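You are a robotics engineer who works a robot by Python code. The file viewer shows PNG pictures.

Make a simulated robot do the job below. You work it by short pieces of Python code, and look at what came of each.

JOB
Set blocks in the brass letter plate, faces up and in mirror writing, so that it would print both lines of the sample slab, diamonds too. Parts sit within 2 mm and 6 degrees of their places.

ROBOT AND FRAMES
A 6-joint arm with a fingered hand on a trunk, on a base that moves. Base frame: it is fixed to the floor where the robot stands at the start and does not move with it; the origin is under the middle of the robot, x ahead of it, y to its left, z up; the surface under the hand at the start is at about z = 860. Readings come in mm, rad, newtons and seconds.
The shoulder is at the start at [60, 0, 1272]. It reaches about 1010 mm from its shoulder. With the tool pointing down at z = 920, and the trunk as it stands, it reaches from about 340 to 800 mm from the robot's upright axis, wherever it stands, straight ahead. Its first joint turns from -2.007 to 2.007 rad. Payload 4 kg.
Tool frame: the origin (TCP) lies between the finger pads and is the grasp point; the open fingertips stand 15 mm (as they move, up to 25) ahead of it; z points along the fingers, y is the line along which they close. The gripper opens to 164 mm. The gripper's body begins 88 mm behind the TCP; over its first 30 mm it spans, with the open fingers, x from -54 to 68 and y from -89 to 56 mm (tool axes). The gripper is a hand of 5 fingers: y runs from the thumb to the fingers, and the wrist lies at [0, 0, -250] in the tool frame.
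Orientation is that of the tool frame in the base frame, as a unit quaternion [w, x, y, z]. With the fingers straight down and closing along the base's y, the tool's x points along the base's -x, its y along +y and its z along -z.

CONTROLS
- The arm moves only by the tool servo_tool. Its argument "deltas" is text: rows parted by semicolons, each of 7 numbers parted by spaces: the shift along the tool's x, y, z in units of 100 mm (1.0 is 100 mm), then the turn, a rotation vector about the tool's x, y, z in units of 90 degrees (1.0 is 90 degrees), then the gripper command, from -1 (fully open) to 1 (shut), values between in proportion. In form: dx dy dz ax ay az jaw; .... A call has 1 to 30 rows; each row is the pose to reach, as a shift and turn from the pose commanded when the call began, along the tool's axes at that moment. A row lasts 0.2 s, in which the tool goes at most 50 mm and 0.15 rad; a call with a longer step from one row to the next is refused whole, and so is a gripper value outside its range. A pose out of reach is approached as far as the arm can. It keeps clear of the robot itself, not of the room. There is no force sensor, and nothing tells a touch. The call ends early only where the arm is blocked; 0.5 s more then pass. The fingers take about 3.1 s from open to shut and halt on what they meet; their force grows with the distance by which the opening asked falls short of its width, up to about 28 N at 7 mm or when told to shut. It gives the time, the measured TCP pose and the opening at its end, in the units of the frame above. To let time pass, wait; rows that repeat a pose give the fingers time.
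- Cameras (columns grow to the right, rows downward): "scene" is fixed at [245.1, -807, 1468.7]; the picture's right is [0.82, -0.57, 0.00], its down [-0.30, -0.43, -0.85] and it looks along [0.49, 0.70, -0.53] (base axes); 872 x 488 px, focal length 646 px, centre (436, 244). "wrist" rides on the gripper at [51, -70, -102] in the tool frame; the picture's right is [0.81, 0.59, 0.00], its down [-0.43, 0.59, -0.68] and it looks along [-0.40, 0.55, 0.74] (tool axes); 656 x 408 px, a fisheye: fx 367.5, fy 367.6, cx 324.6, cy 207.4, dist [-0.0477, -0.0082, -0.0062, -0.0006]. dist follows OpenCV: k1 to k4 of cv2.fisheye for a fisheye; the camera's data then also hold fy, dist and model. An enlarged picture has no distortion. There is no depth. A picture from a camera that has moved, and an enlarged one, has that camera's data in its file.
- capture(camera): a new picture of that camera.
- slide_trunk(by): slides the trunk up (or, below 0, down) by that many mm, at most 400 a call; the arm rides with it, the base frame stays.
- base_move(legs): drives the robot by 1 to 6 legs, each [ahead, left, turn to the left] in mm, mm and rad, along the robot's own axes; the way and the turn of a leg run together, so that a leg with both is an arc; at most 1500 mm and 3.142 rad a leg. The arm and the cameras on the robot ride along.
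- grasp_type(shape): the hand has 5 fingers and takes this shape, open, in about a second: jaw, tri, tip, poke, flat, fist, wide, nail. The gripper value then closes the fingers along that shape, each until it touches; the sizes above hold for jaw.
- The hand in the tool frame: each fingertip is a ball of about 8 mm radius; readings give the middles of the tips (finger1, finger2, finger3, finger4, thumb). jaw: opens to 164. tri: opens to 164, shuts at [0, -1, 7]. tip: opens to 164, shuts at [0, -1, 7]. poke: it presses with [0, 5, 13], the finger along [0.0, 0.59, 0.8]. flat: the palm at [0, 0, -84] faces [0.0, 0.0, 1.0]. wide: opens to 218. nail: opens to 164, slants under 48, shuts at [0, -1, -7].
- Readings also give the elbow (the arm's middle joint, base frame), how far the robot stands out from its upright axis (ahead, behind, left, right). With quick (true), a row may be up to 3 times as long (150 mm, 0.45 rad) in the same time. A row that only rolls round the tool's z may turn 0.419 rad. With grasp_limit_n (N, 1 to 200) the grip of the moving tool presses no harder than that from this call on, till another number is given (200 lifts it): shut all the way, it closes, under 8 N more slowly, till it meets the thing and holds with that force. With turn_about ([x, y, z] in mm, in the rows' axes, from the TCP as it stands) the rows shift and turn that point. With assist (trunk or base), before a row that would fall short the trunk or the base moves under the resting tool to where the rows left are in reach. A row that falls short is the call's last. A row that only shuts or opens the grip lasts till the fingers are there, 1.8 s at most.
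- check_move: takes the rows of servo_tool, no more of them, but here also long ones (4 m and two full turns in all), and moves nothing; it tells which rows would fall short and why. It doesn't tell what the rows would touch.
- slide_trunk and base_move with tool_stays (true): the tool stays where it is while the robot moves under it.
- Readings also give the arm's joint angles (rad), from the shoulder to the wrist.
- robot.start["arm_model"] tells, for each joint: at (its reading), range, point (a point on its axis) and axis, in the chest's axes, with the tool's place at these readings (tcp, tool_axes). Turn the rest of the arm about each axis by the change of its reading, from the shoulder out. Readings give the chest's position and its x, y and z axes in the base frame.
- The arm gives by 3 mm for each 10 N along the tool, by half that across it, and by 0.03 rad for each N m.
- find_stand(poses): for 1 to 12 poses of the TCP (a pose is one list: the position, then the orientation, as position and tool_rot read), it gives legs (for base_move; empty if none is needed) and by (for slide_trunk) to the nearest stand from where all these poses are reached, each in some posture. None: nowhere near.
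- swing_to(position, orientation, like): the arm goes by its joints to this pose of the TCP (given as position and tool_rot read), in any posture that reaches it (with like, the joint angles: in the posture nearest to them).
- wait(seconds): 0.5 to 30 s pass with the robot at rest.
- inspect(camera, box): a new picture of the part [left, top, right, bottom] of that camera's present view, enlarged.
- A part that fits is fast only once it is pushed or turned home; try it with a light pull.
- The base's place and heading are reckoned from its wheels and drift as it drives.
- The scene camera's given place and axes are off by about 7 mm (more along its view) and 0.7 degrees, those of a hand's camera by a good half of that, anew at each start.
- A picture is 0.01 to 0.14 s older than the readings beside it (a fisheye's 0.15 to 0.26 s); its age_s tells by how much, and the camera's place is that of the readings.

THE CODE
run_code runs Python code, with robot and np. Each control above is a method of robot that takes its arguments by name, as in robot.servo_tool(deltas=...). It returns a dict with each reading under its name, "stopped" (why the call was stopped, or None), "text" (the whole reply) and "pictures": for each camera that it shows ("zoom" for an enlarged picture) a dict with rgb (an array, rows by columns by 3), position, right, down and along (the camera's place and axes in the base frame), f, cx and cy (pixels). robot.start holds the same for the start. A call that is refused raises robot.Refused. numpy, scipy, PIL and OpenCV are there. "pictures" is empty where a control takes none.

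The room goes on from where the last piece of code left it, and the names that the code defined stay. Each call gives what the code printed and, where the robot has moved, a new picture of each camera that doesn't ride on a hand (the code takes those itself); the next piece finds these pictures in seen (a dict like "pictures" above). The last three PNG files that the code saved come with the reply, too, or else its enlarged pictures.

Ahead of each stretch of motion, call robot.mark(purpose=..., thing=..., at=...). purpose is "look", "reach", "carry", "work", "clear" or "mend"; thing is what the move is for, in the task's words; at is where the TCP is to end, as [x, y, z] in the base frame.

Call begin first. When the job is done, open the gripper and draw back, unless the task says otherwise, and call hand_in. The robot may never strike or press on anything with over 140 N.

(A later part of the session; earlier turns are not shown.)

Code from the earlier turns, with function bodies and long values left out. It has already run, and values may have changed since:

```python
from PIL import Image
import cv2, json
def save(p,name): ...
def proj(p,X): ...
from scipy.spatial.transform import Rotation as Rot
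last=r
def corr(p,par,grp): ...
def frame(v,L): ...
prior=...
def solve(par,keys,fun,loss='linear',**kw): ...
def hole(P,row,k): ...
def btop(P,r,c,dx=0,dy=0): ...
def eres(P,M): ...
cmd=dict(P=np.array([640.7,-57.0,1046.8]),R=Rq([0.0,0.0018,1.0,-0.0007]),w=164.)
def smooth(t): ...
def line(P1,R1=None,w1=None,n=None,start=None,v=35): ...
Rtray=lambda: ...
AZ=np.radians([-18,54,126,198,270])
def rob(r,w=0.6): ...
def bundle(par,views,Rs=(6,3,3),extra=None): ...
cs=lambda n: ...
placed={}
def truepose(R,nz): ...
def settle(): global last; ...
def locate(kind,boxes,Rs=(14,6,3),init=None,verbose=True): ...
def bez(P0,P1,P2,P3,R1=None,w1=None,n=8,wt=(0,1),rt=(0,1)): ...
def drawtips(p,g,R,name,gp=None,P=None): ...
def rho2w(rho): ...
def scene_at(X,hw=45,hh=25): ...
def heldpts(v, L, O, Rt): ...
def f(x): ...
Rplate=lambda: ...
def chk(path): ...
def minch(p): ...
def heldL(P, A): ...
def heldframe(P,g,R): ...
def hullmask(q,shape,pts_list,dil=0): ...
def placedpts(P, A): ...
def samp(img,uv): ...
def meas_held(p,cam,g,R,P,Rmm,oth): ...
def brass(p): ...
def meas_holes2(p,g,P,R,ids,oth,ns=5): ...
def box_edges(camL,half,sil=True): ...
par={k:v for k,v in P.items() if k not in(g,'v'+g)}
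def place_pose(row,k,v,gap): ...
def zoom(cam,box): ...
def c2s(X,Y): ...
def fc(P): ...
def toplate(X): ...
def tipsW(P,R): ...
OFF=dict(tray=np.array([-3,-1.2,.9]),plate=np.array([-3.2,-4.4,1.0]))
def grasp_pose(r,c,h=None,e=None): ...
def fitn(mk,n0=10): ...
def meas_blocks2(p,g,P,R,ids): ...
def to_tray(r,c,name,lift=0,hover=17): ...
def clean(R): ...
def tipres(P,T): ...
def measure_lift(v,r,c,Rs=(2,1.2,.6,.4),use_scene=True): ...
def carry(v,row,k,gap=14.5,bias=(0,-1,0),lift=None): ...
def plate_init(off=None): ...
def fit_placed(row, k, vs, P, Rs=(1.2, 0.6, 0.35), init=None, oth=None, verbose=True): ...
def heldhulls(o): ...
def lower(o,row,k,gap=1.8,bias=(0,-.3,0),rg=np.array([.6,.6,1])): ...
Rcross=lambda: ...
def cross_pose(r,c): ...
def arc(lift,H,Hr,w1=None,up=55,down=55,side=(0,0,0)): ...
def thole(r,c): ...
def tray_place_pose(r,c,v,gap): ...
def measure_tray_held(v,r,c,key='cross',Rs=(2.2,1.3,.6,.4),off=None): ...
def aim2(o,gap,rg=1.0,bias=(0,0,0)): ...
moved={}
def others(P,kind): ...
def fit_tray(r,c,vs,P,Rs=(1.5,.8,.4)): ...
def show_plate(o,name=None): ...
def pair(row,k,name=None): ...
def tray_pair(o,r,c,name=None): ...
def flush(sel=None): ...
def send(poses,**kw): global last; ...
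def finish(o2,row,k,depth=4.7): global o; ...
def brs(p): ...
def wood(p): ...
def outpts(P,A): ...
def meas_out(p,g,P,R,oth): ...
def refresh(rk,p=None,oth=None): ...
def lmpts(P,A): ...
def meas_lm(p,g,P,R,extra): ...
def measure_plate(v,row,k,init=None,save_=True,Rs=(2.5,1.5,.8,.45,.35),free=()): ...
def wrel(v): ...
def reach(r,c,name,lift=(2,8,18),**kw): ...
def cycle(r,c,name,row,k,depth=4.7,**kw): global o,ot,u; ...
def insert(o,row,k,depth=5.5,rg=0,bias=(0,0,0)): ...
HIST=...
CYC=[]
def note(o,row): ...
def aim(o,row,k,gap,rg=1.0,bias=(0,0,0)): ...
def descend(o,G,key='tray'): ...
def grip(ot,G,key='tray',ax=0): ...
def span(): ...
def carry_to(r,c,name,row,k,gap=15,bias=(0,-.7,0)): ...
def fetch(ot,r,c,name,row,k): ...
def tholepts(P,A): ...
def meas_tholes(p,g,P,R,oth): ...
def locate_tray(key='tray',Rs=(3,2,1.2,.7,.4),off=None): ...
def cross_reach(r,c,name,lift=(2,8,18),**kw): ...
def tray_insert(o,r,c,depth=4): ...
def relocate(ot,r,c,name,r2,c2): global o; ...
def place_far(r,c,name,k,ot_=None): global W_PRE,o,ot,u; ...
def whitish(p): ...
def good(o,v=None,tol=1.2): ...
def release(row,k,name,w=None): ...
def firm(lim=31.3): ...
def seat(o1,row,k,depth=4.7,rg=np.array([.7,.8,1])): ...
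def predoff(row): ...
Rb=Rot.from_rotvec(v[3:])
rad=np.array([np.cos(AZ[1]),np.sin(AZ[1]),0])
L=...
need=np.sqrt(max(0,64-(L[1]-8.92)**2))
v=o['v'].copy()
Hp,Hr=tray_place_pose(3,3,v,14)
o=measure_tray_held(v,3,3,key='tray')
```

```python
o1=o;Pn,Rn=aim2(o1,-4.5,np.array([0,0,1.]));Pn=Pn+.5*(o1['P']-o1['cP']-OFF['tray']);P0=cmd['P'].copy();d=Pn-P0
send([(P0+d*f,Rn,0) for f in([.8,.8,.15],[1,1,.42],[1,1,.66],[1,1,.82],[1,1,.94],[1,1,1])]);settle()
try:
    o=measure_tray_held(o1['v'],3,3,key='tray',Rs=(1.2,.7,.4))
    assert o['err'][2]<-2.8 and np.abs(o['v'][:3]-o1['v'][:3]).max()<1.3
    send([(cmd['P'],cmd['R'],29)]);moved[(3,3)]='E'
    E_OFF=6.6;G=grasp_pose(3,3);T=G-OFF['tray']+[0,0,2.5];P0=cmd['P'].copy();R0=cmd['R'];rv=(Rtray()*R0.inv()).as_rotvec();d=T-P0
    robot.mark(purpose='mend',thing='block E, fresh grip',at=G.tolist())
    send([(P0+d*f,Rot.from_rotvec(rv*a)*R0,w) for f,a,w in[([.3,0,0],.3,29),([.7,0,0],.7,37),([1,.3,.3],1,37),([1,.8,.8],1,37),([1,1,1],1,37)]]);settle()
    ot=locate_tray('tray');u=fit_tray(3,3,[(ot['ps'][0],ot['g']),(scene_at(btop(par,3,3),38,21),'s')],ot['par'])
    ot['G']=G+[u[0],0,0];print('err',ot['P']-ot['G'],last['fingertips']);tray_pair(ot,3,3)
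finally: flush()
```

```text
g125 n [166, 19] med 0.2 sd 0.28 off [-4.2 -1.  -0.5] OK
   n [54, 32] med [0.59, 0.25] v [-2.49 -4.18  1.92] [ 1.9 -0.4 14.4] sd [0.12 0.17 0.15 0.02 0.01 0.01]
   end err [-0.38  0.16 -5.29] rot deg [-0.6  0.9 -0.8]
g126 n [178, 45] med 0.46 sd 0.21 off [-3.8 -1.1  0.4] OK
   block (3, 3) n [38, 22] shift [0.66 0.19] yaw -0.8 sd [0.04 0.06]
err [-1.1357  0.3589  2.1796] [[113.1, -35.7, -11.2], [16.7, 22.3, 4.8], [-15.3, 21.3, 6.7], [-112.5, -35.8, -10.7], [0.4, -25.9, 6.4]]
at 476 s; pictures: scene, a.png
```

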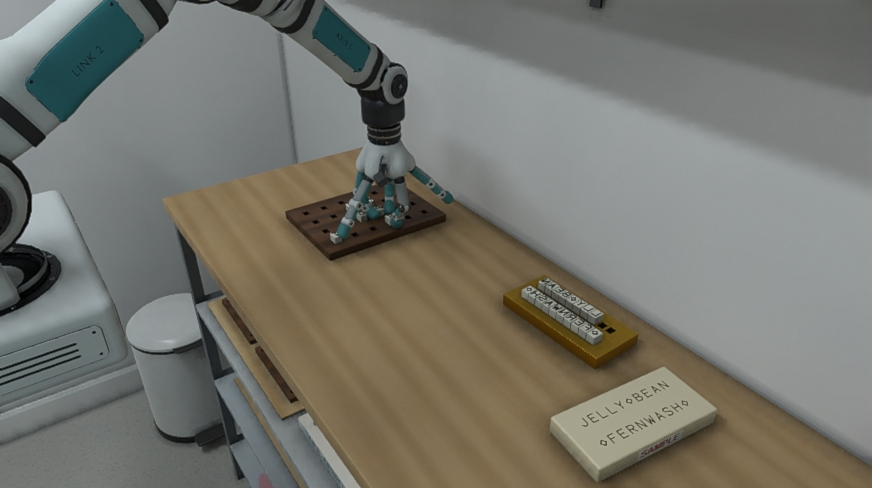

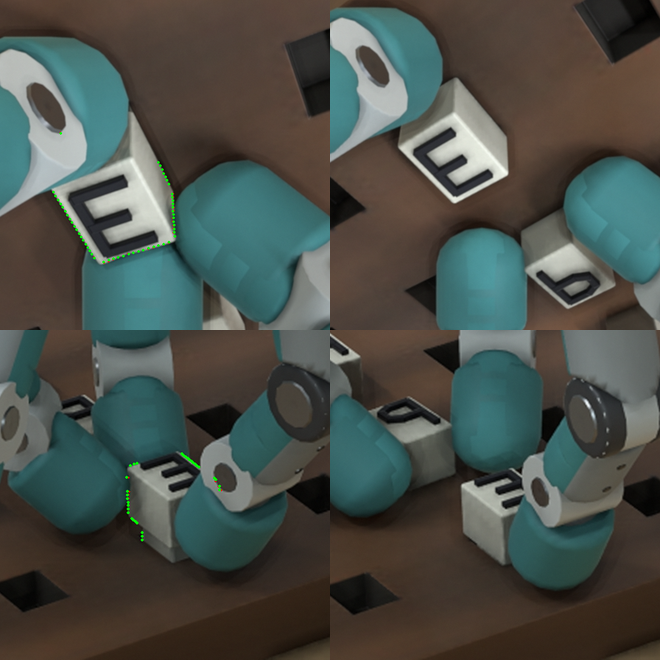

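```python
ot['G']=ot['G']+[.35,0,0];OFF['tray']=np.array([-3.6,-1.3,.7]);VNOM=np.array([0,-6.0,3.2,0.03,0.005,0.005])
def descend(o,G,key='tray'):
    off=o['P']-o['cP'];tgt=G-(OFF[key]+.35*(off-OFF[key]));P0=cmd['P'].copy();d=tgt-P0
    fs=([.7,.7,.2],[1,1,.55],[1,1,.87],[1,1,1]) if d[2]<-6 else ([.6,.6,.5],[1,1,1])
    return [(P0+d*f,cmd['R'],cmd['w']) for f in fs]
def grip(ot,G,key='tray',ax=0):
    assert ot['ok']
    send(descend(ot,G,key));settle();o2=locate_tray(key,Rs=(1.8,1,.5,.4));e=o2['P']-G;print('  at grip err',e.round(2))
    if o2['ok'] and (e[0]<-.6 or e[0]>.75 or e[2]>1.2 or abs(e[1])>1): send(line(cmd['P']-e*.6,n=2))
    send([(cmd['P'],cmd['R'],0)])
place_far(3,3,'E',1,ot)
```

```text
g127 n [174, 45] med 0.48 sd 0.2 off [-4.5 -0.8  1.1] OK
  at grip err [-0.85  0.46  0.47]
  tips [[7.2, 9.0, 5.7], [-7.5, 10.0, 7.2], [-0.5, -20.9, 6.6]] span 30.4
  tips [[7.4, 9.1, 7.4], [-6.8, 9.1, 7.8], [-100.8, -32.7, -1.8], [-0.5, -20.9, 6.6]]
g128 n [11, 65, 173] [63, 37] med 0.44 [0.28, 0.49] v [ 1.2 -5.7  3.1] [ 1.6  1.6 -3.1] | err [ 0.45  1.07 14.33] deg [ 1.3 -0.1  3.2] off [-3.1 -4.  -0.4]
g129 n [2, 57, 147] [48, 47] med 0.52 [0.22, 0.18] v [ 1.3 -5.6  2.9] [ 1.5  0.5 -2.3] | err [-0.74 -0.34  2.64] deg [ 1.1 -0.2 -0.7] off [-4.  -3.7  0.3]
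g130 n [9, 56, 131] [36, 21] med 0.58 [0.14, 0.18] v [ 1.3 -5.4  3.1] [ 1.8  0.4 -2.3] | err [-0.63 -0.42 -3.75] deg [ 1.   0.2 -0.7] off [-4.4 -4.2  0. ]
  thumb [0.1, -27.9, 4.7]
placed (0, 1) n [25] shift [0.03 0.04 0.63] deg [0.  0.3 3.4] sd [0.55 0.37 0.5 ]
at 491 s; pictures: scene, a.png
```

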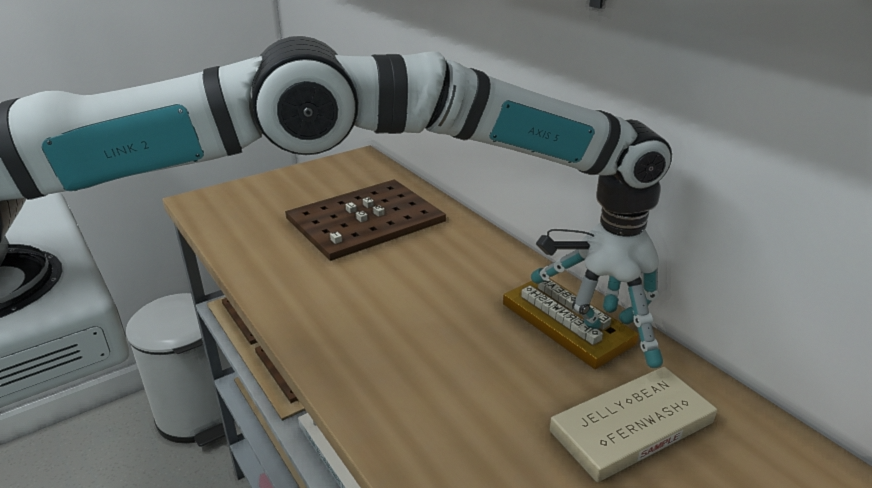

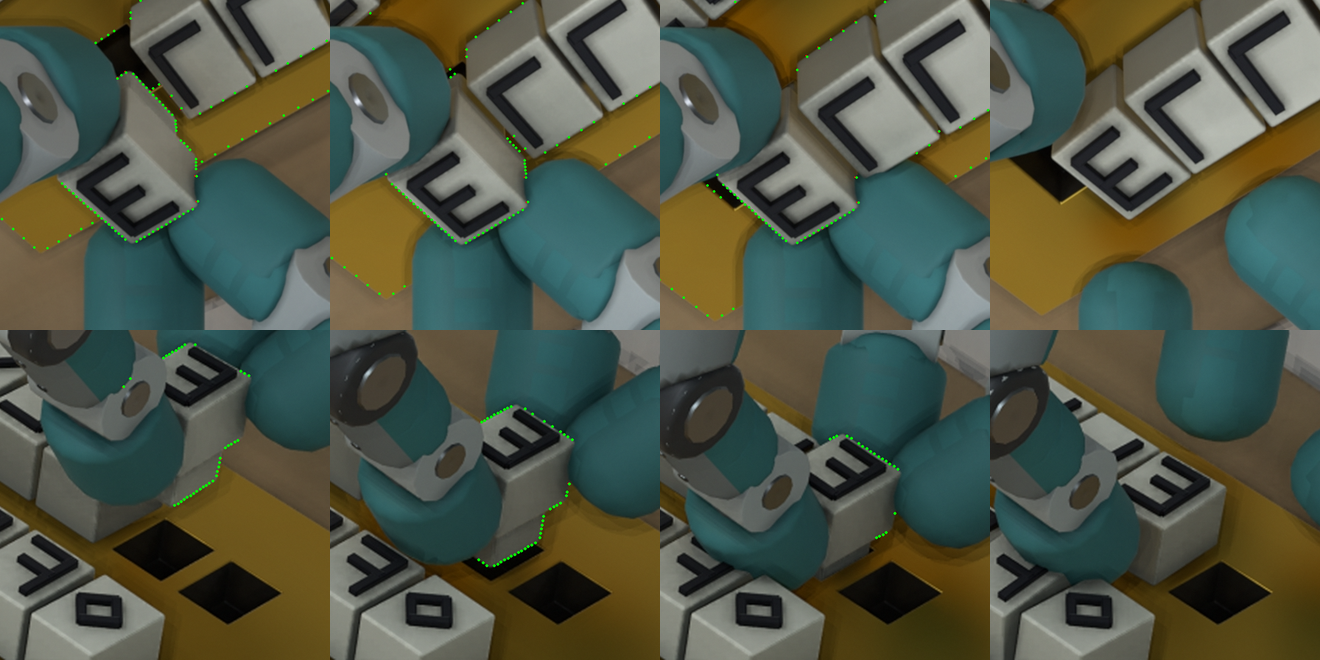

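```python
HIST[0]=HIST[0][-6:]+[np.array([-3.9,-4.1,-.1])]*4;OFF['plate']=np.array([-3.6,-4.2,0]);OFF['tray']=np.array([-3.6,-1.3,.8])
try:
    W_PRE=cmd['w'] if cmd['w']>=34.5 else max(36.,cmd['w']+3.2)
    ot=reach(1,2,'J',side=(-15,0,0));ot['G']=ot['G']+[.2,0,0]
except Exception: flush();raise
place_far(1,2,'J',0,ot)
```

```text
g131 n [115, 106] med 0.27 sd 0.19 off [-4.6 -1.3 -0.4] OK
   block (1, 2) n [32, 31] shift [ 0.01 -0.07] yaw -0.1 sd [0.05 0.07]
  err [-1.01 -0.03 15.78] w 34.7
g132 n [129, 94] med 0.24 sd 0.16 off [-4.4 -1.6  1.3] OK
  at grip err [-0.48 -0.24  0.89]
  tips [[7.1, 9.7, 7.6], [-7.0, 10.1, 7.0], [0.4, -20.0, 7.5]] span 29.9
  tips [[7.1, 9.7, 7.6], [-7.0, 10.1, 7.0], [-102.5, -32.4, -0.6], [0.4, -20.0, 7.5]]
g133 n [15, 53, 164] [57, 56] med 0.49 [0.13, 0.18] v [-1.1 -4.8  3.2] [2.1 0.3 2.1] | err [ 1.33 -1.72 14.84] deg [-0.   0.4 -1.7] off [-3.4 -4.1 -0.2]
g134 n [0, 48, 155] [38, 58] med 0.44 [0.17, 0.19] v [-1.1 -4.8  3.1] [2.2 0.3 1.9] | err [0.16 0.49 2.14] deg [ 1.3  0.  -0.3] off [-3.4 -3.6  0.1]
g135 n [0, 46, 145] [35, 31] med 0.50 [0.14, 0.22] v [-1.3 -4.4  3.5] [3.8 2.3 1.8] | err [ 0.26  0.01 -4.05] deg [ 3.3  1.7 -0.2] off [-3.  -4.5 -0. ]
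  thumb [-0.2, -23.4, 5.9]
placed (0, 0) n [24] shift [-0.05  0.14  0.63] deg [ 0.2  0.3 -0.6] sd [0.55 0.36 0.5 ]
at 513 s; pictures: scene, a.png
```

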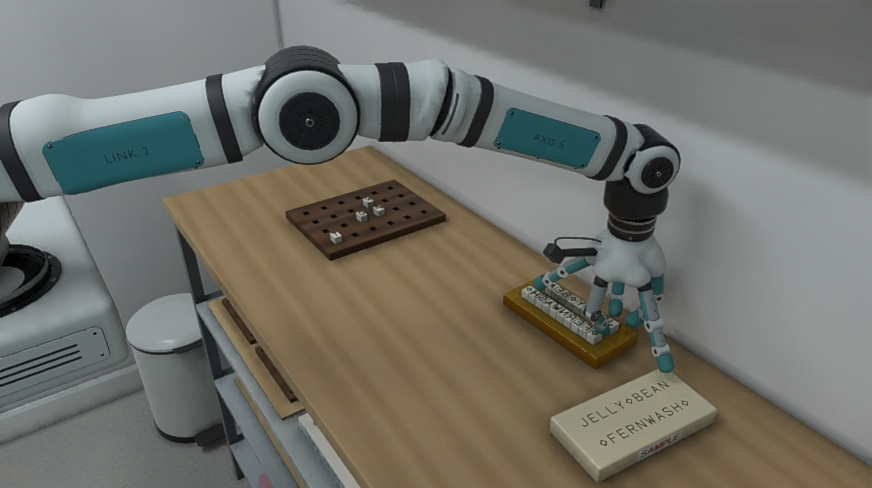

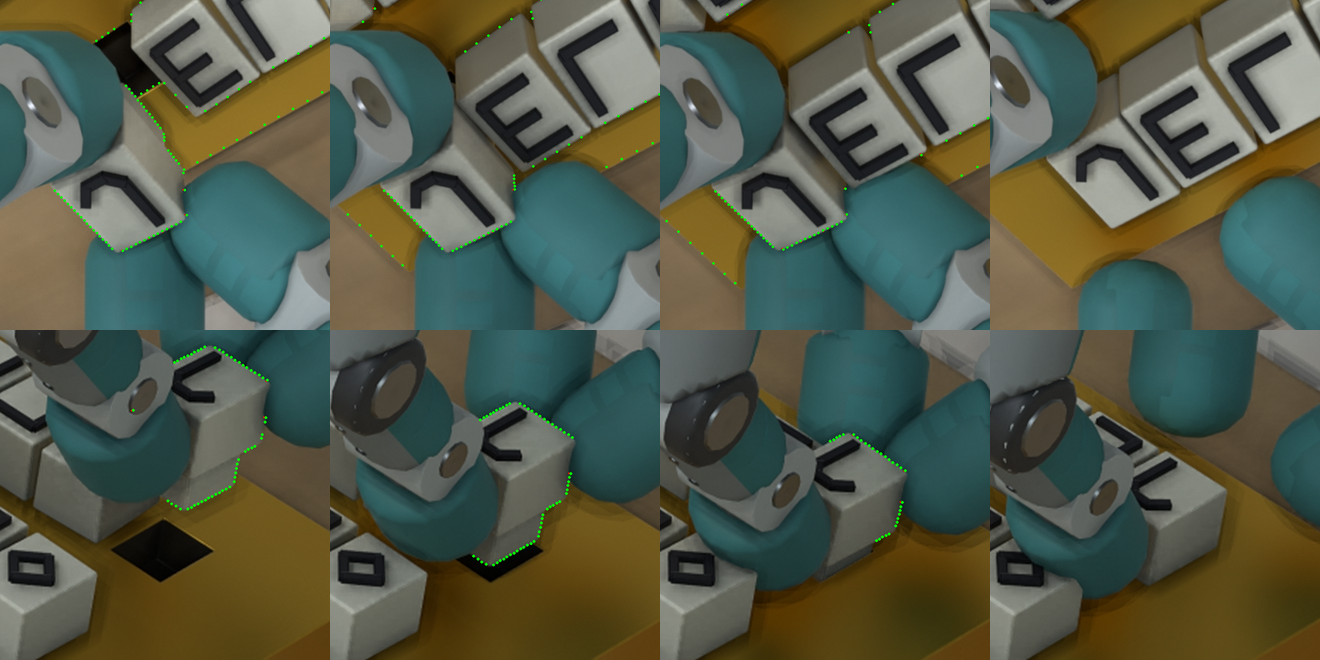

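```python
H=np.array([725.,-235,1000]);P0=cmd['P'].copy();R0=cmd['R'];w0=cmd['w']
robot.mark(purpose='clear',thing='letter plate',at=H.tolist())
path=[(P0+[0,0,dz],R0,w0) for dz in(2,8,18)];Q0=path[-1][0];Q1=Q0+[-6,0,45];Q2=H+[45,-35,0];rv=(Rplate()*R0.inv()).as_rotvec();n=13
for t in np.arange(1,n+1)/n:
    a=1.0;s=a*t+(3-2*a)*t*t+(a-2)*t**3
    path.append(((1-s)**3*Q0+3*(1-s)**2*s*Q1+3*(1-s)*s*s*Q2+s**3*H,Rot.from_rotvec(rv*smooth(t))*R0,w0+(164-w0)*np.clip((t-.15)/.85,0,1)))
print(chk(path));send(path);settle();print(last['position'],last['gripper_width'])
Wf=robot.capture(camera='wrist')['pictures']['wrist'];save(Wf,'w.png')
save(scene_at(par['plate'][:3]+[0,0,5],72,44),'b.png')
```

```text
(np.float64(26.787186769546267), 0.0061491840099291714)
[720.9, -235.5, 1000.9] 131.9
at 518 s; pictures: scene, w.png, b.png
```

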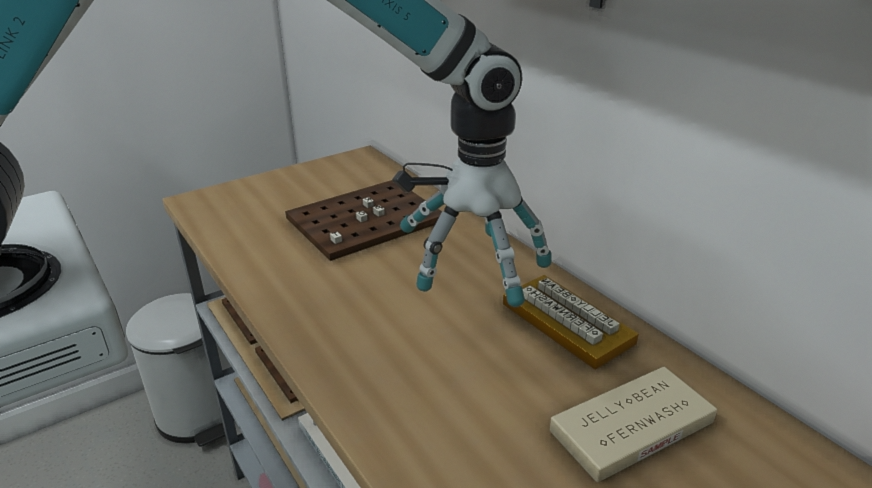

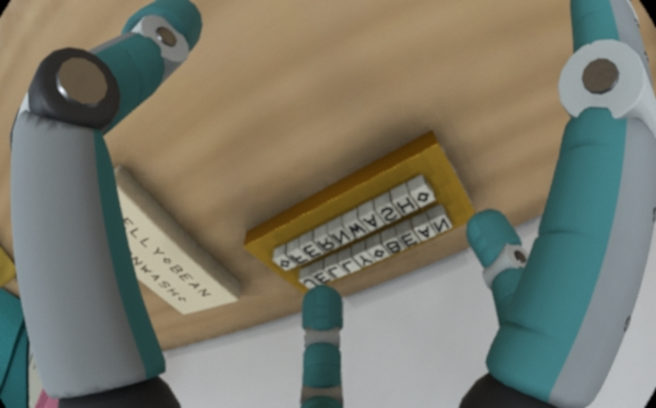

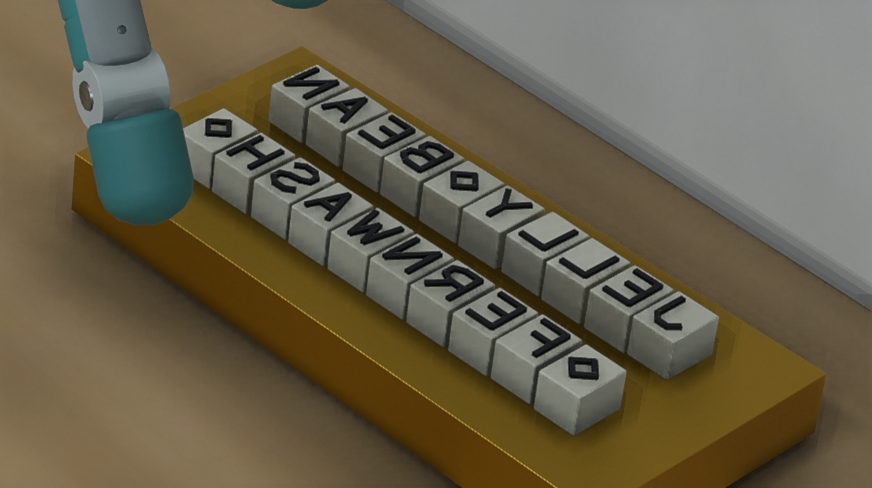

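```python
last=robot.wait(seconds=1.0);print(last['gripper_width'])
def rect(p,g,P,z,sc=7):
    xs=np.arange(32,-32,-1/sc);ys=np.arange(-80,80,1/sc);X,Y=np.meshgrid(xs,ys,indexing='ij')
    uv=proj(corr(p,P,g),frame(P['plate'],np.stack([X.ravel(),Y.ravel(),np.full(X.size,z)],1))).astype(np.float32)
    return cv2.remap(p['rgb'],uv[:,0].reshape(X.shape),uv[:,1].reshape(X.shape),cv2.INTER_CUBIC)
ps=scene_at(par['plate'][:3]+[0,0,10],60,38);pw=zoom('wrist',[235,120,485,310])
P=dict(par);g='gf';P[g]=np.r_[cmd['P']+[-3.4,-3.5,.3]-last['position'],0,0,0];prior[g]=(P[g].copy(),np.array([2,2,2,.002,.002,.002]))
for R_ in(12,6,3):
    Ms=[meas_out(pw,g,P,R_,others(P,'h')),meas_lm(pw,g,P,R_,[])];Ms=[M for M in Ms if len(M['A'])]
    P,sd,s=solve(P,[g],lambda P:np.concatenate([rob(eres(P,M)/(.25*R_)) for M in Ms]))
Image.fromarray(np.vstack([rect(ps,'s',par,13.6),rect(pw,g,P,13.6)])).save('a.png')
for row in(0,1):
    for k in range(10):
        u=fit_placed(row,k,[(scene_at(hole(par,row,k)+[0,0,8],38,21),'s'),(pw,g)],P,init=np.array([0,0,.5,0,0,0]),verbose=False)
        print(row,k,placed[(row,k)][:7],u[:3].round(1),np.degrees(u[3:]).round(1))
save(zoom('scene',[280,165,455,268]),'b.png')
```

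```text
163.1
0 0 J [-0.   0.1  0.7] [ 0.1  0.9 -0.1]
0 1 E [-0.1 -0.   0.4] [0.  0.8 0. ]
0 2 L [-0.1  0.   0.4] [ 0.2  1.3 -0.3]
0 3 L [-0.1 -0.2  0.8] [ 0.6  1.5 -0.9]
0 4 Y [-0.2 -0.2  0.5] [-0.1  1.2  0. ]
0 5 diamond [-0.2 -0.2  0.4] [-0.   1.2 -0. ]
0 6 B [-0.2 -0.4  0.6] [ 0.3  0.9 -0.7]
0 7 E [-0.1  0.   0.5] [ 0.1  0.6 -0.2]
0 8 A [-0.  -0.   0.7] [ 0.9  1.1 -1.2]
0 9 N [-0.   0.2  0.6] [ 0.   0.7 -0.5]
1 0 diamond [-0.2 -0.2  0.8] [-0.   0.9  0.3]
1 1 F [0.2 0.  0.8] [0.  1.3 0.1]
1 2 E [ 0.  -0.   0.6] [0.  1.2 0.1]
1 3 R [ 0.  -0.   0.5] [-0.   1.2  0.1]
1 4 N [ 0.  -0.   0.5] [-0.   1.4  0.1]
1 5 W [0.  0.  0.5] [-0.   1.4  0.1]
1 6 A [-0.  -0.   0.4] [-0.   1.3  0.1]
1 7 S [0.  0.  0.6] [-0.   1.2  0.1]
1 8 H [-0.1 -0.   0.3] [-0.   1.3  0.1]
1 9 D [-0.2  0.2  0.5] [0.2 0.9 1.5]
at 519 s; pictures: scene, a.png, b.png
```

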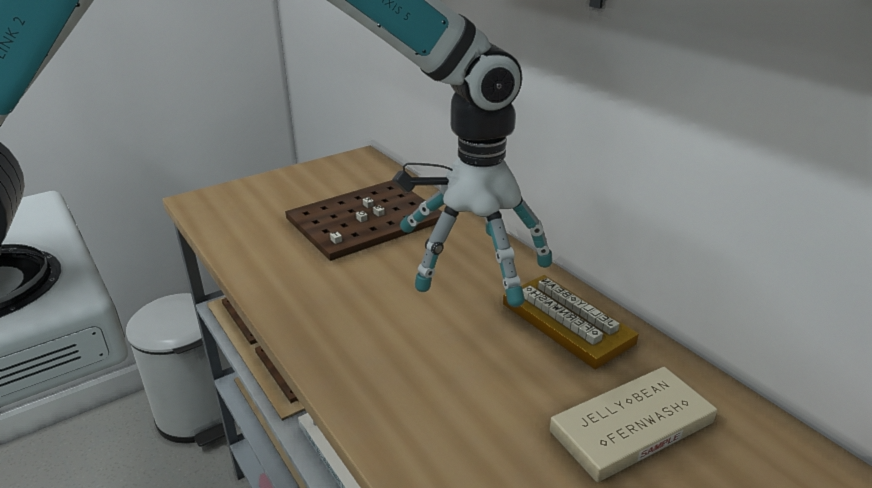

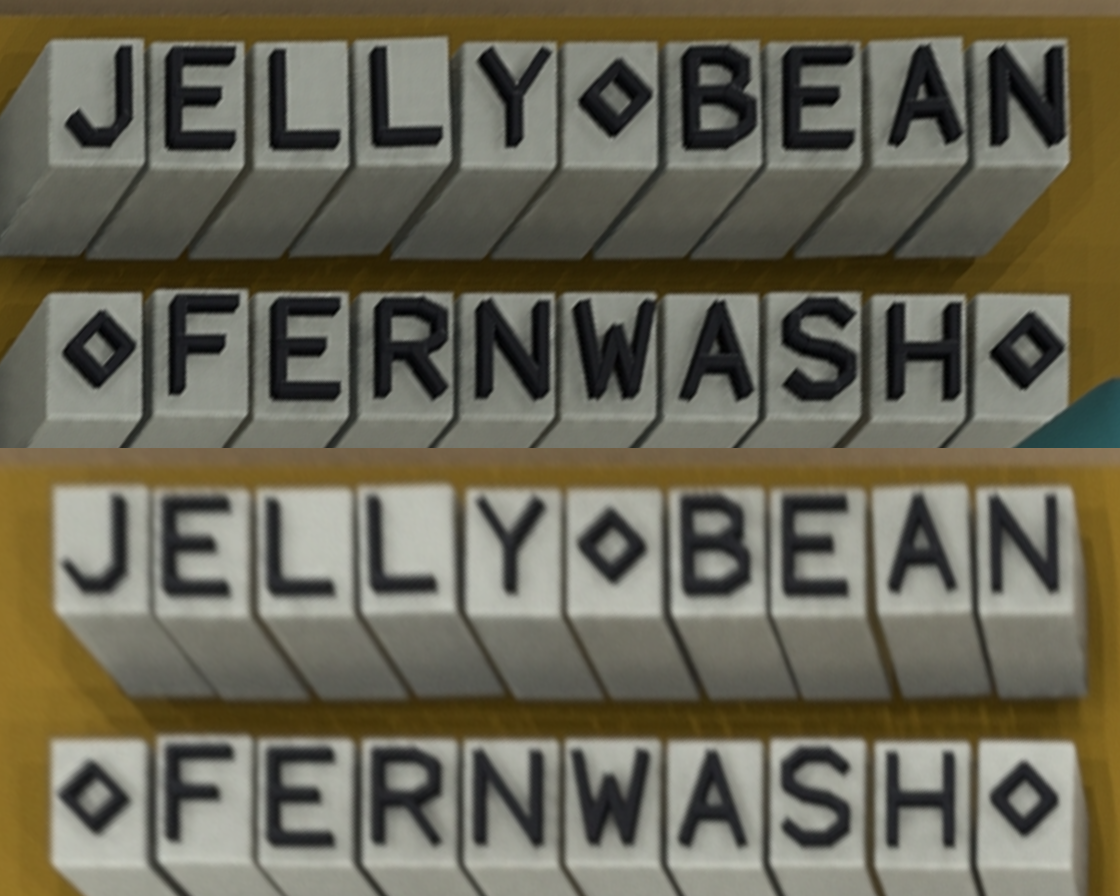

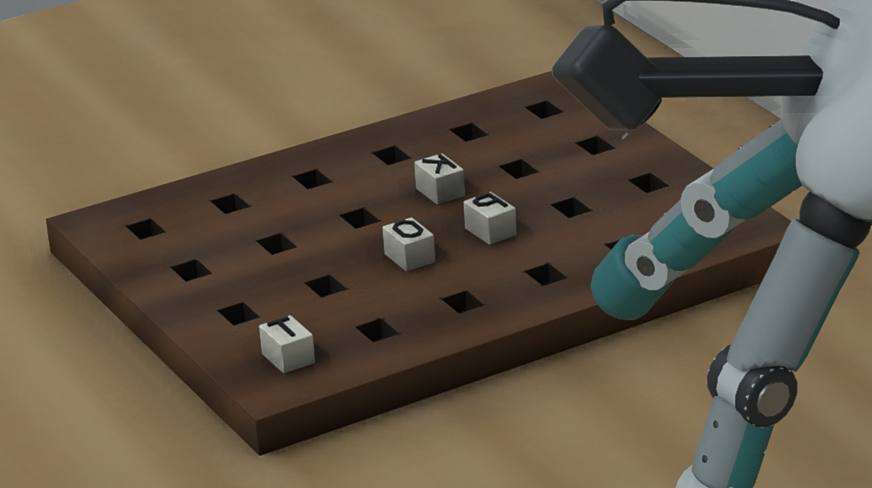

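Request:
hand_in()

```text
Handed in.
```

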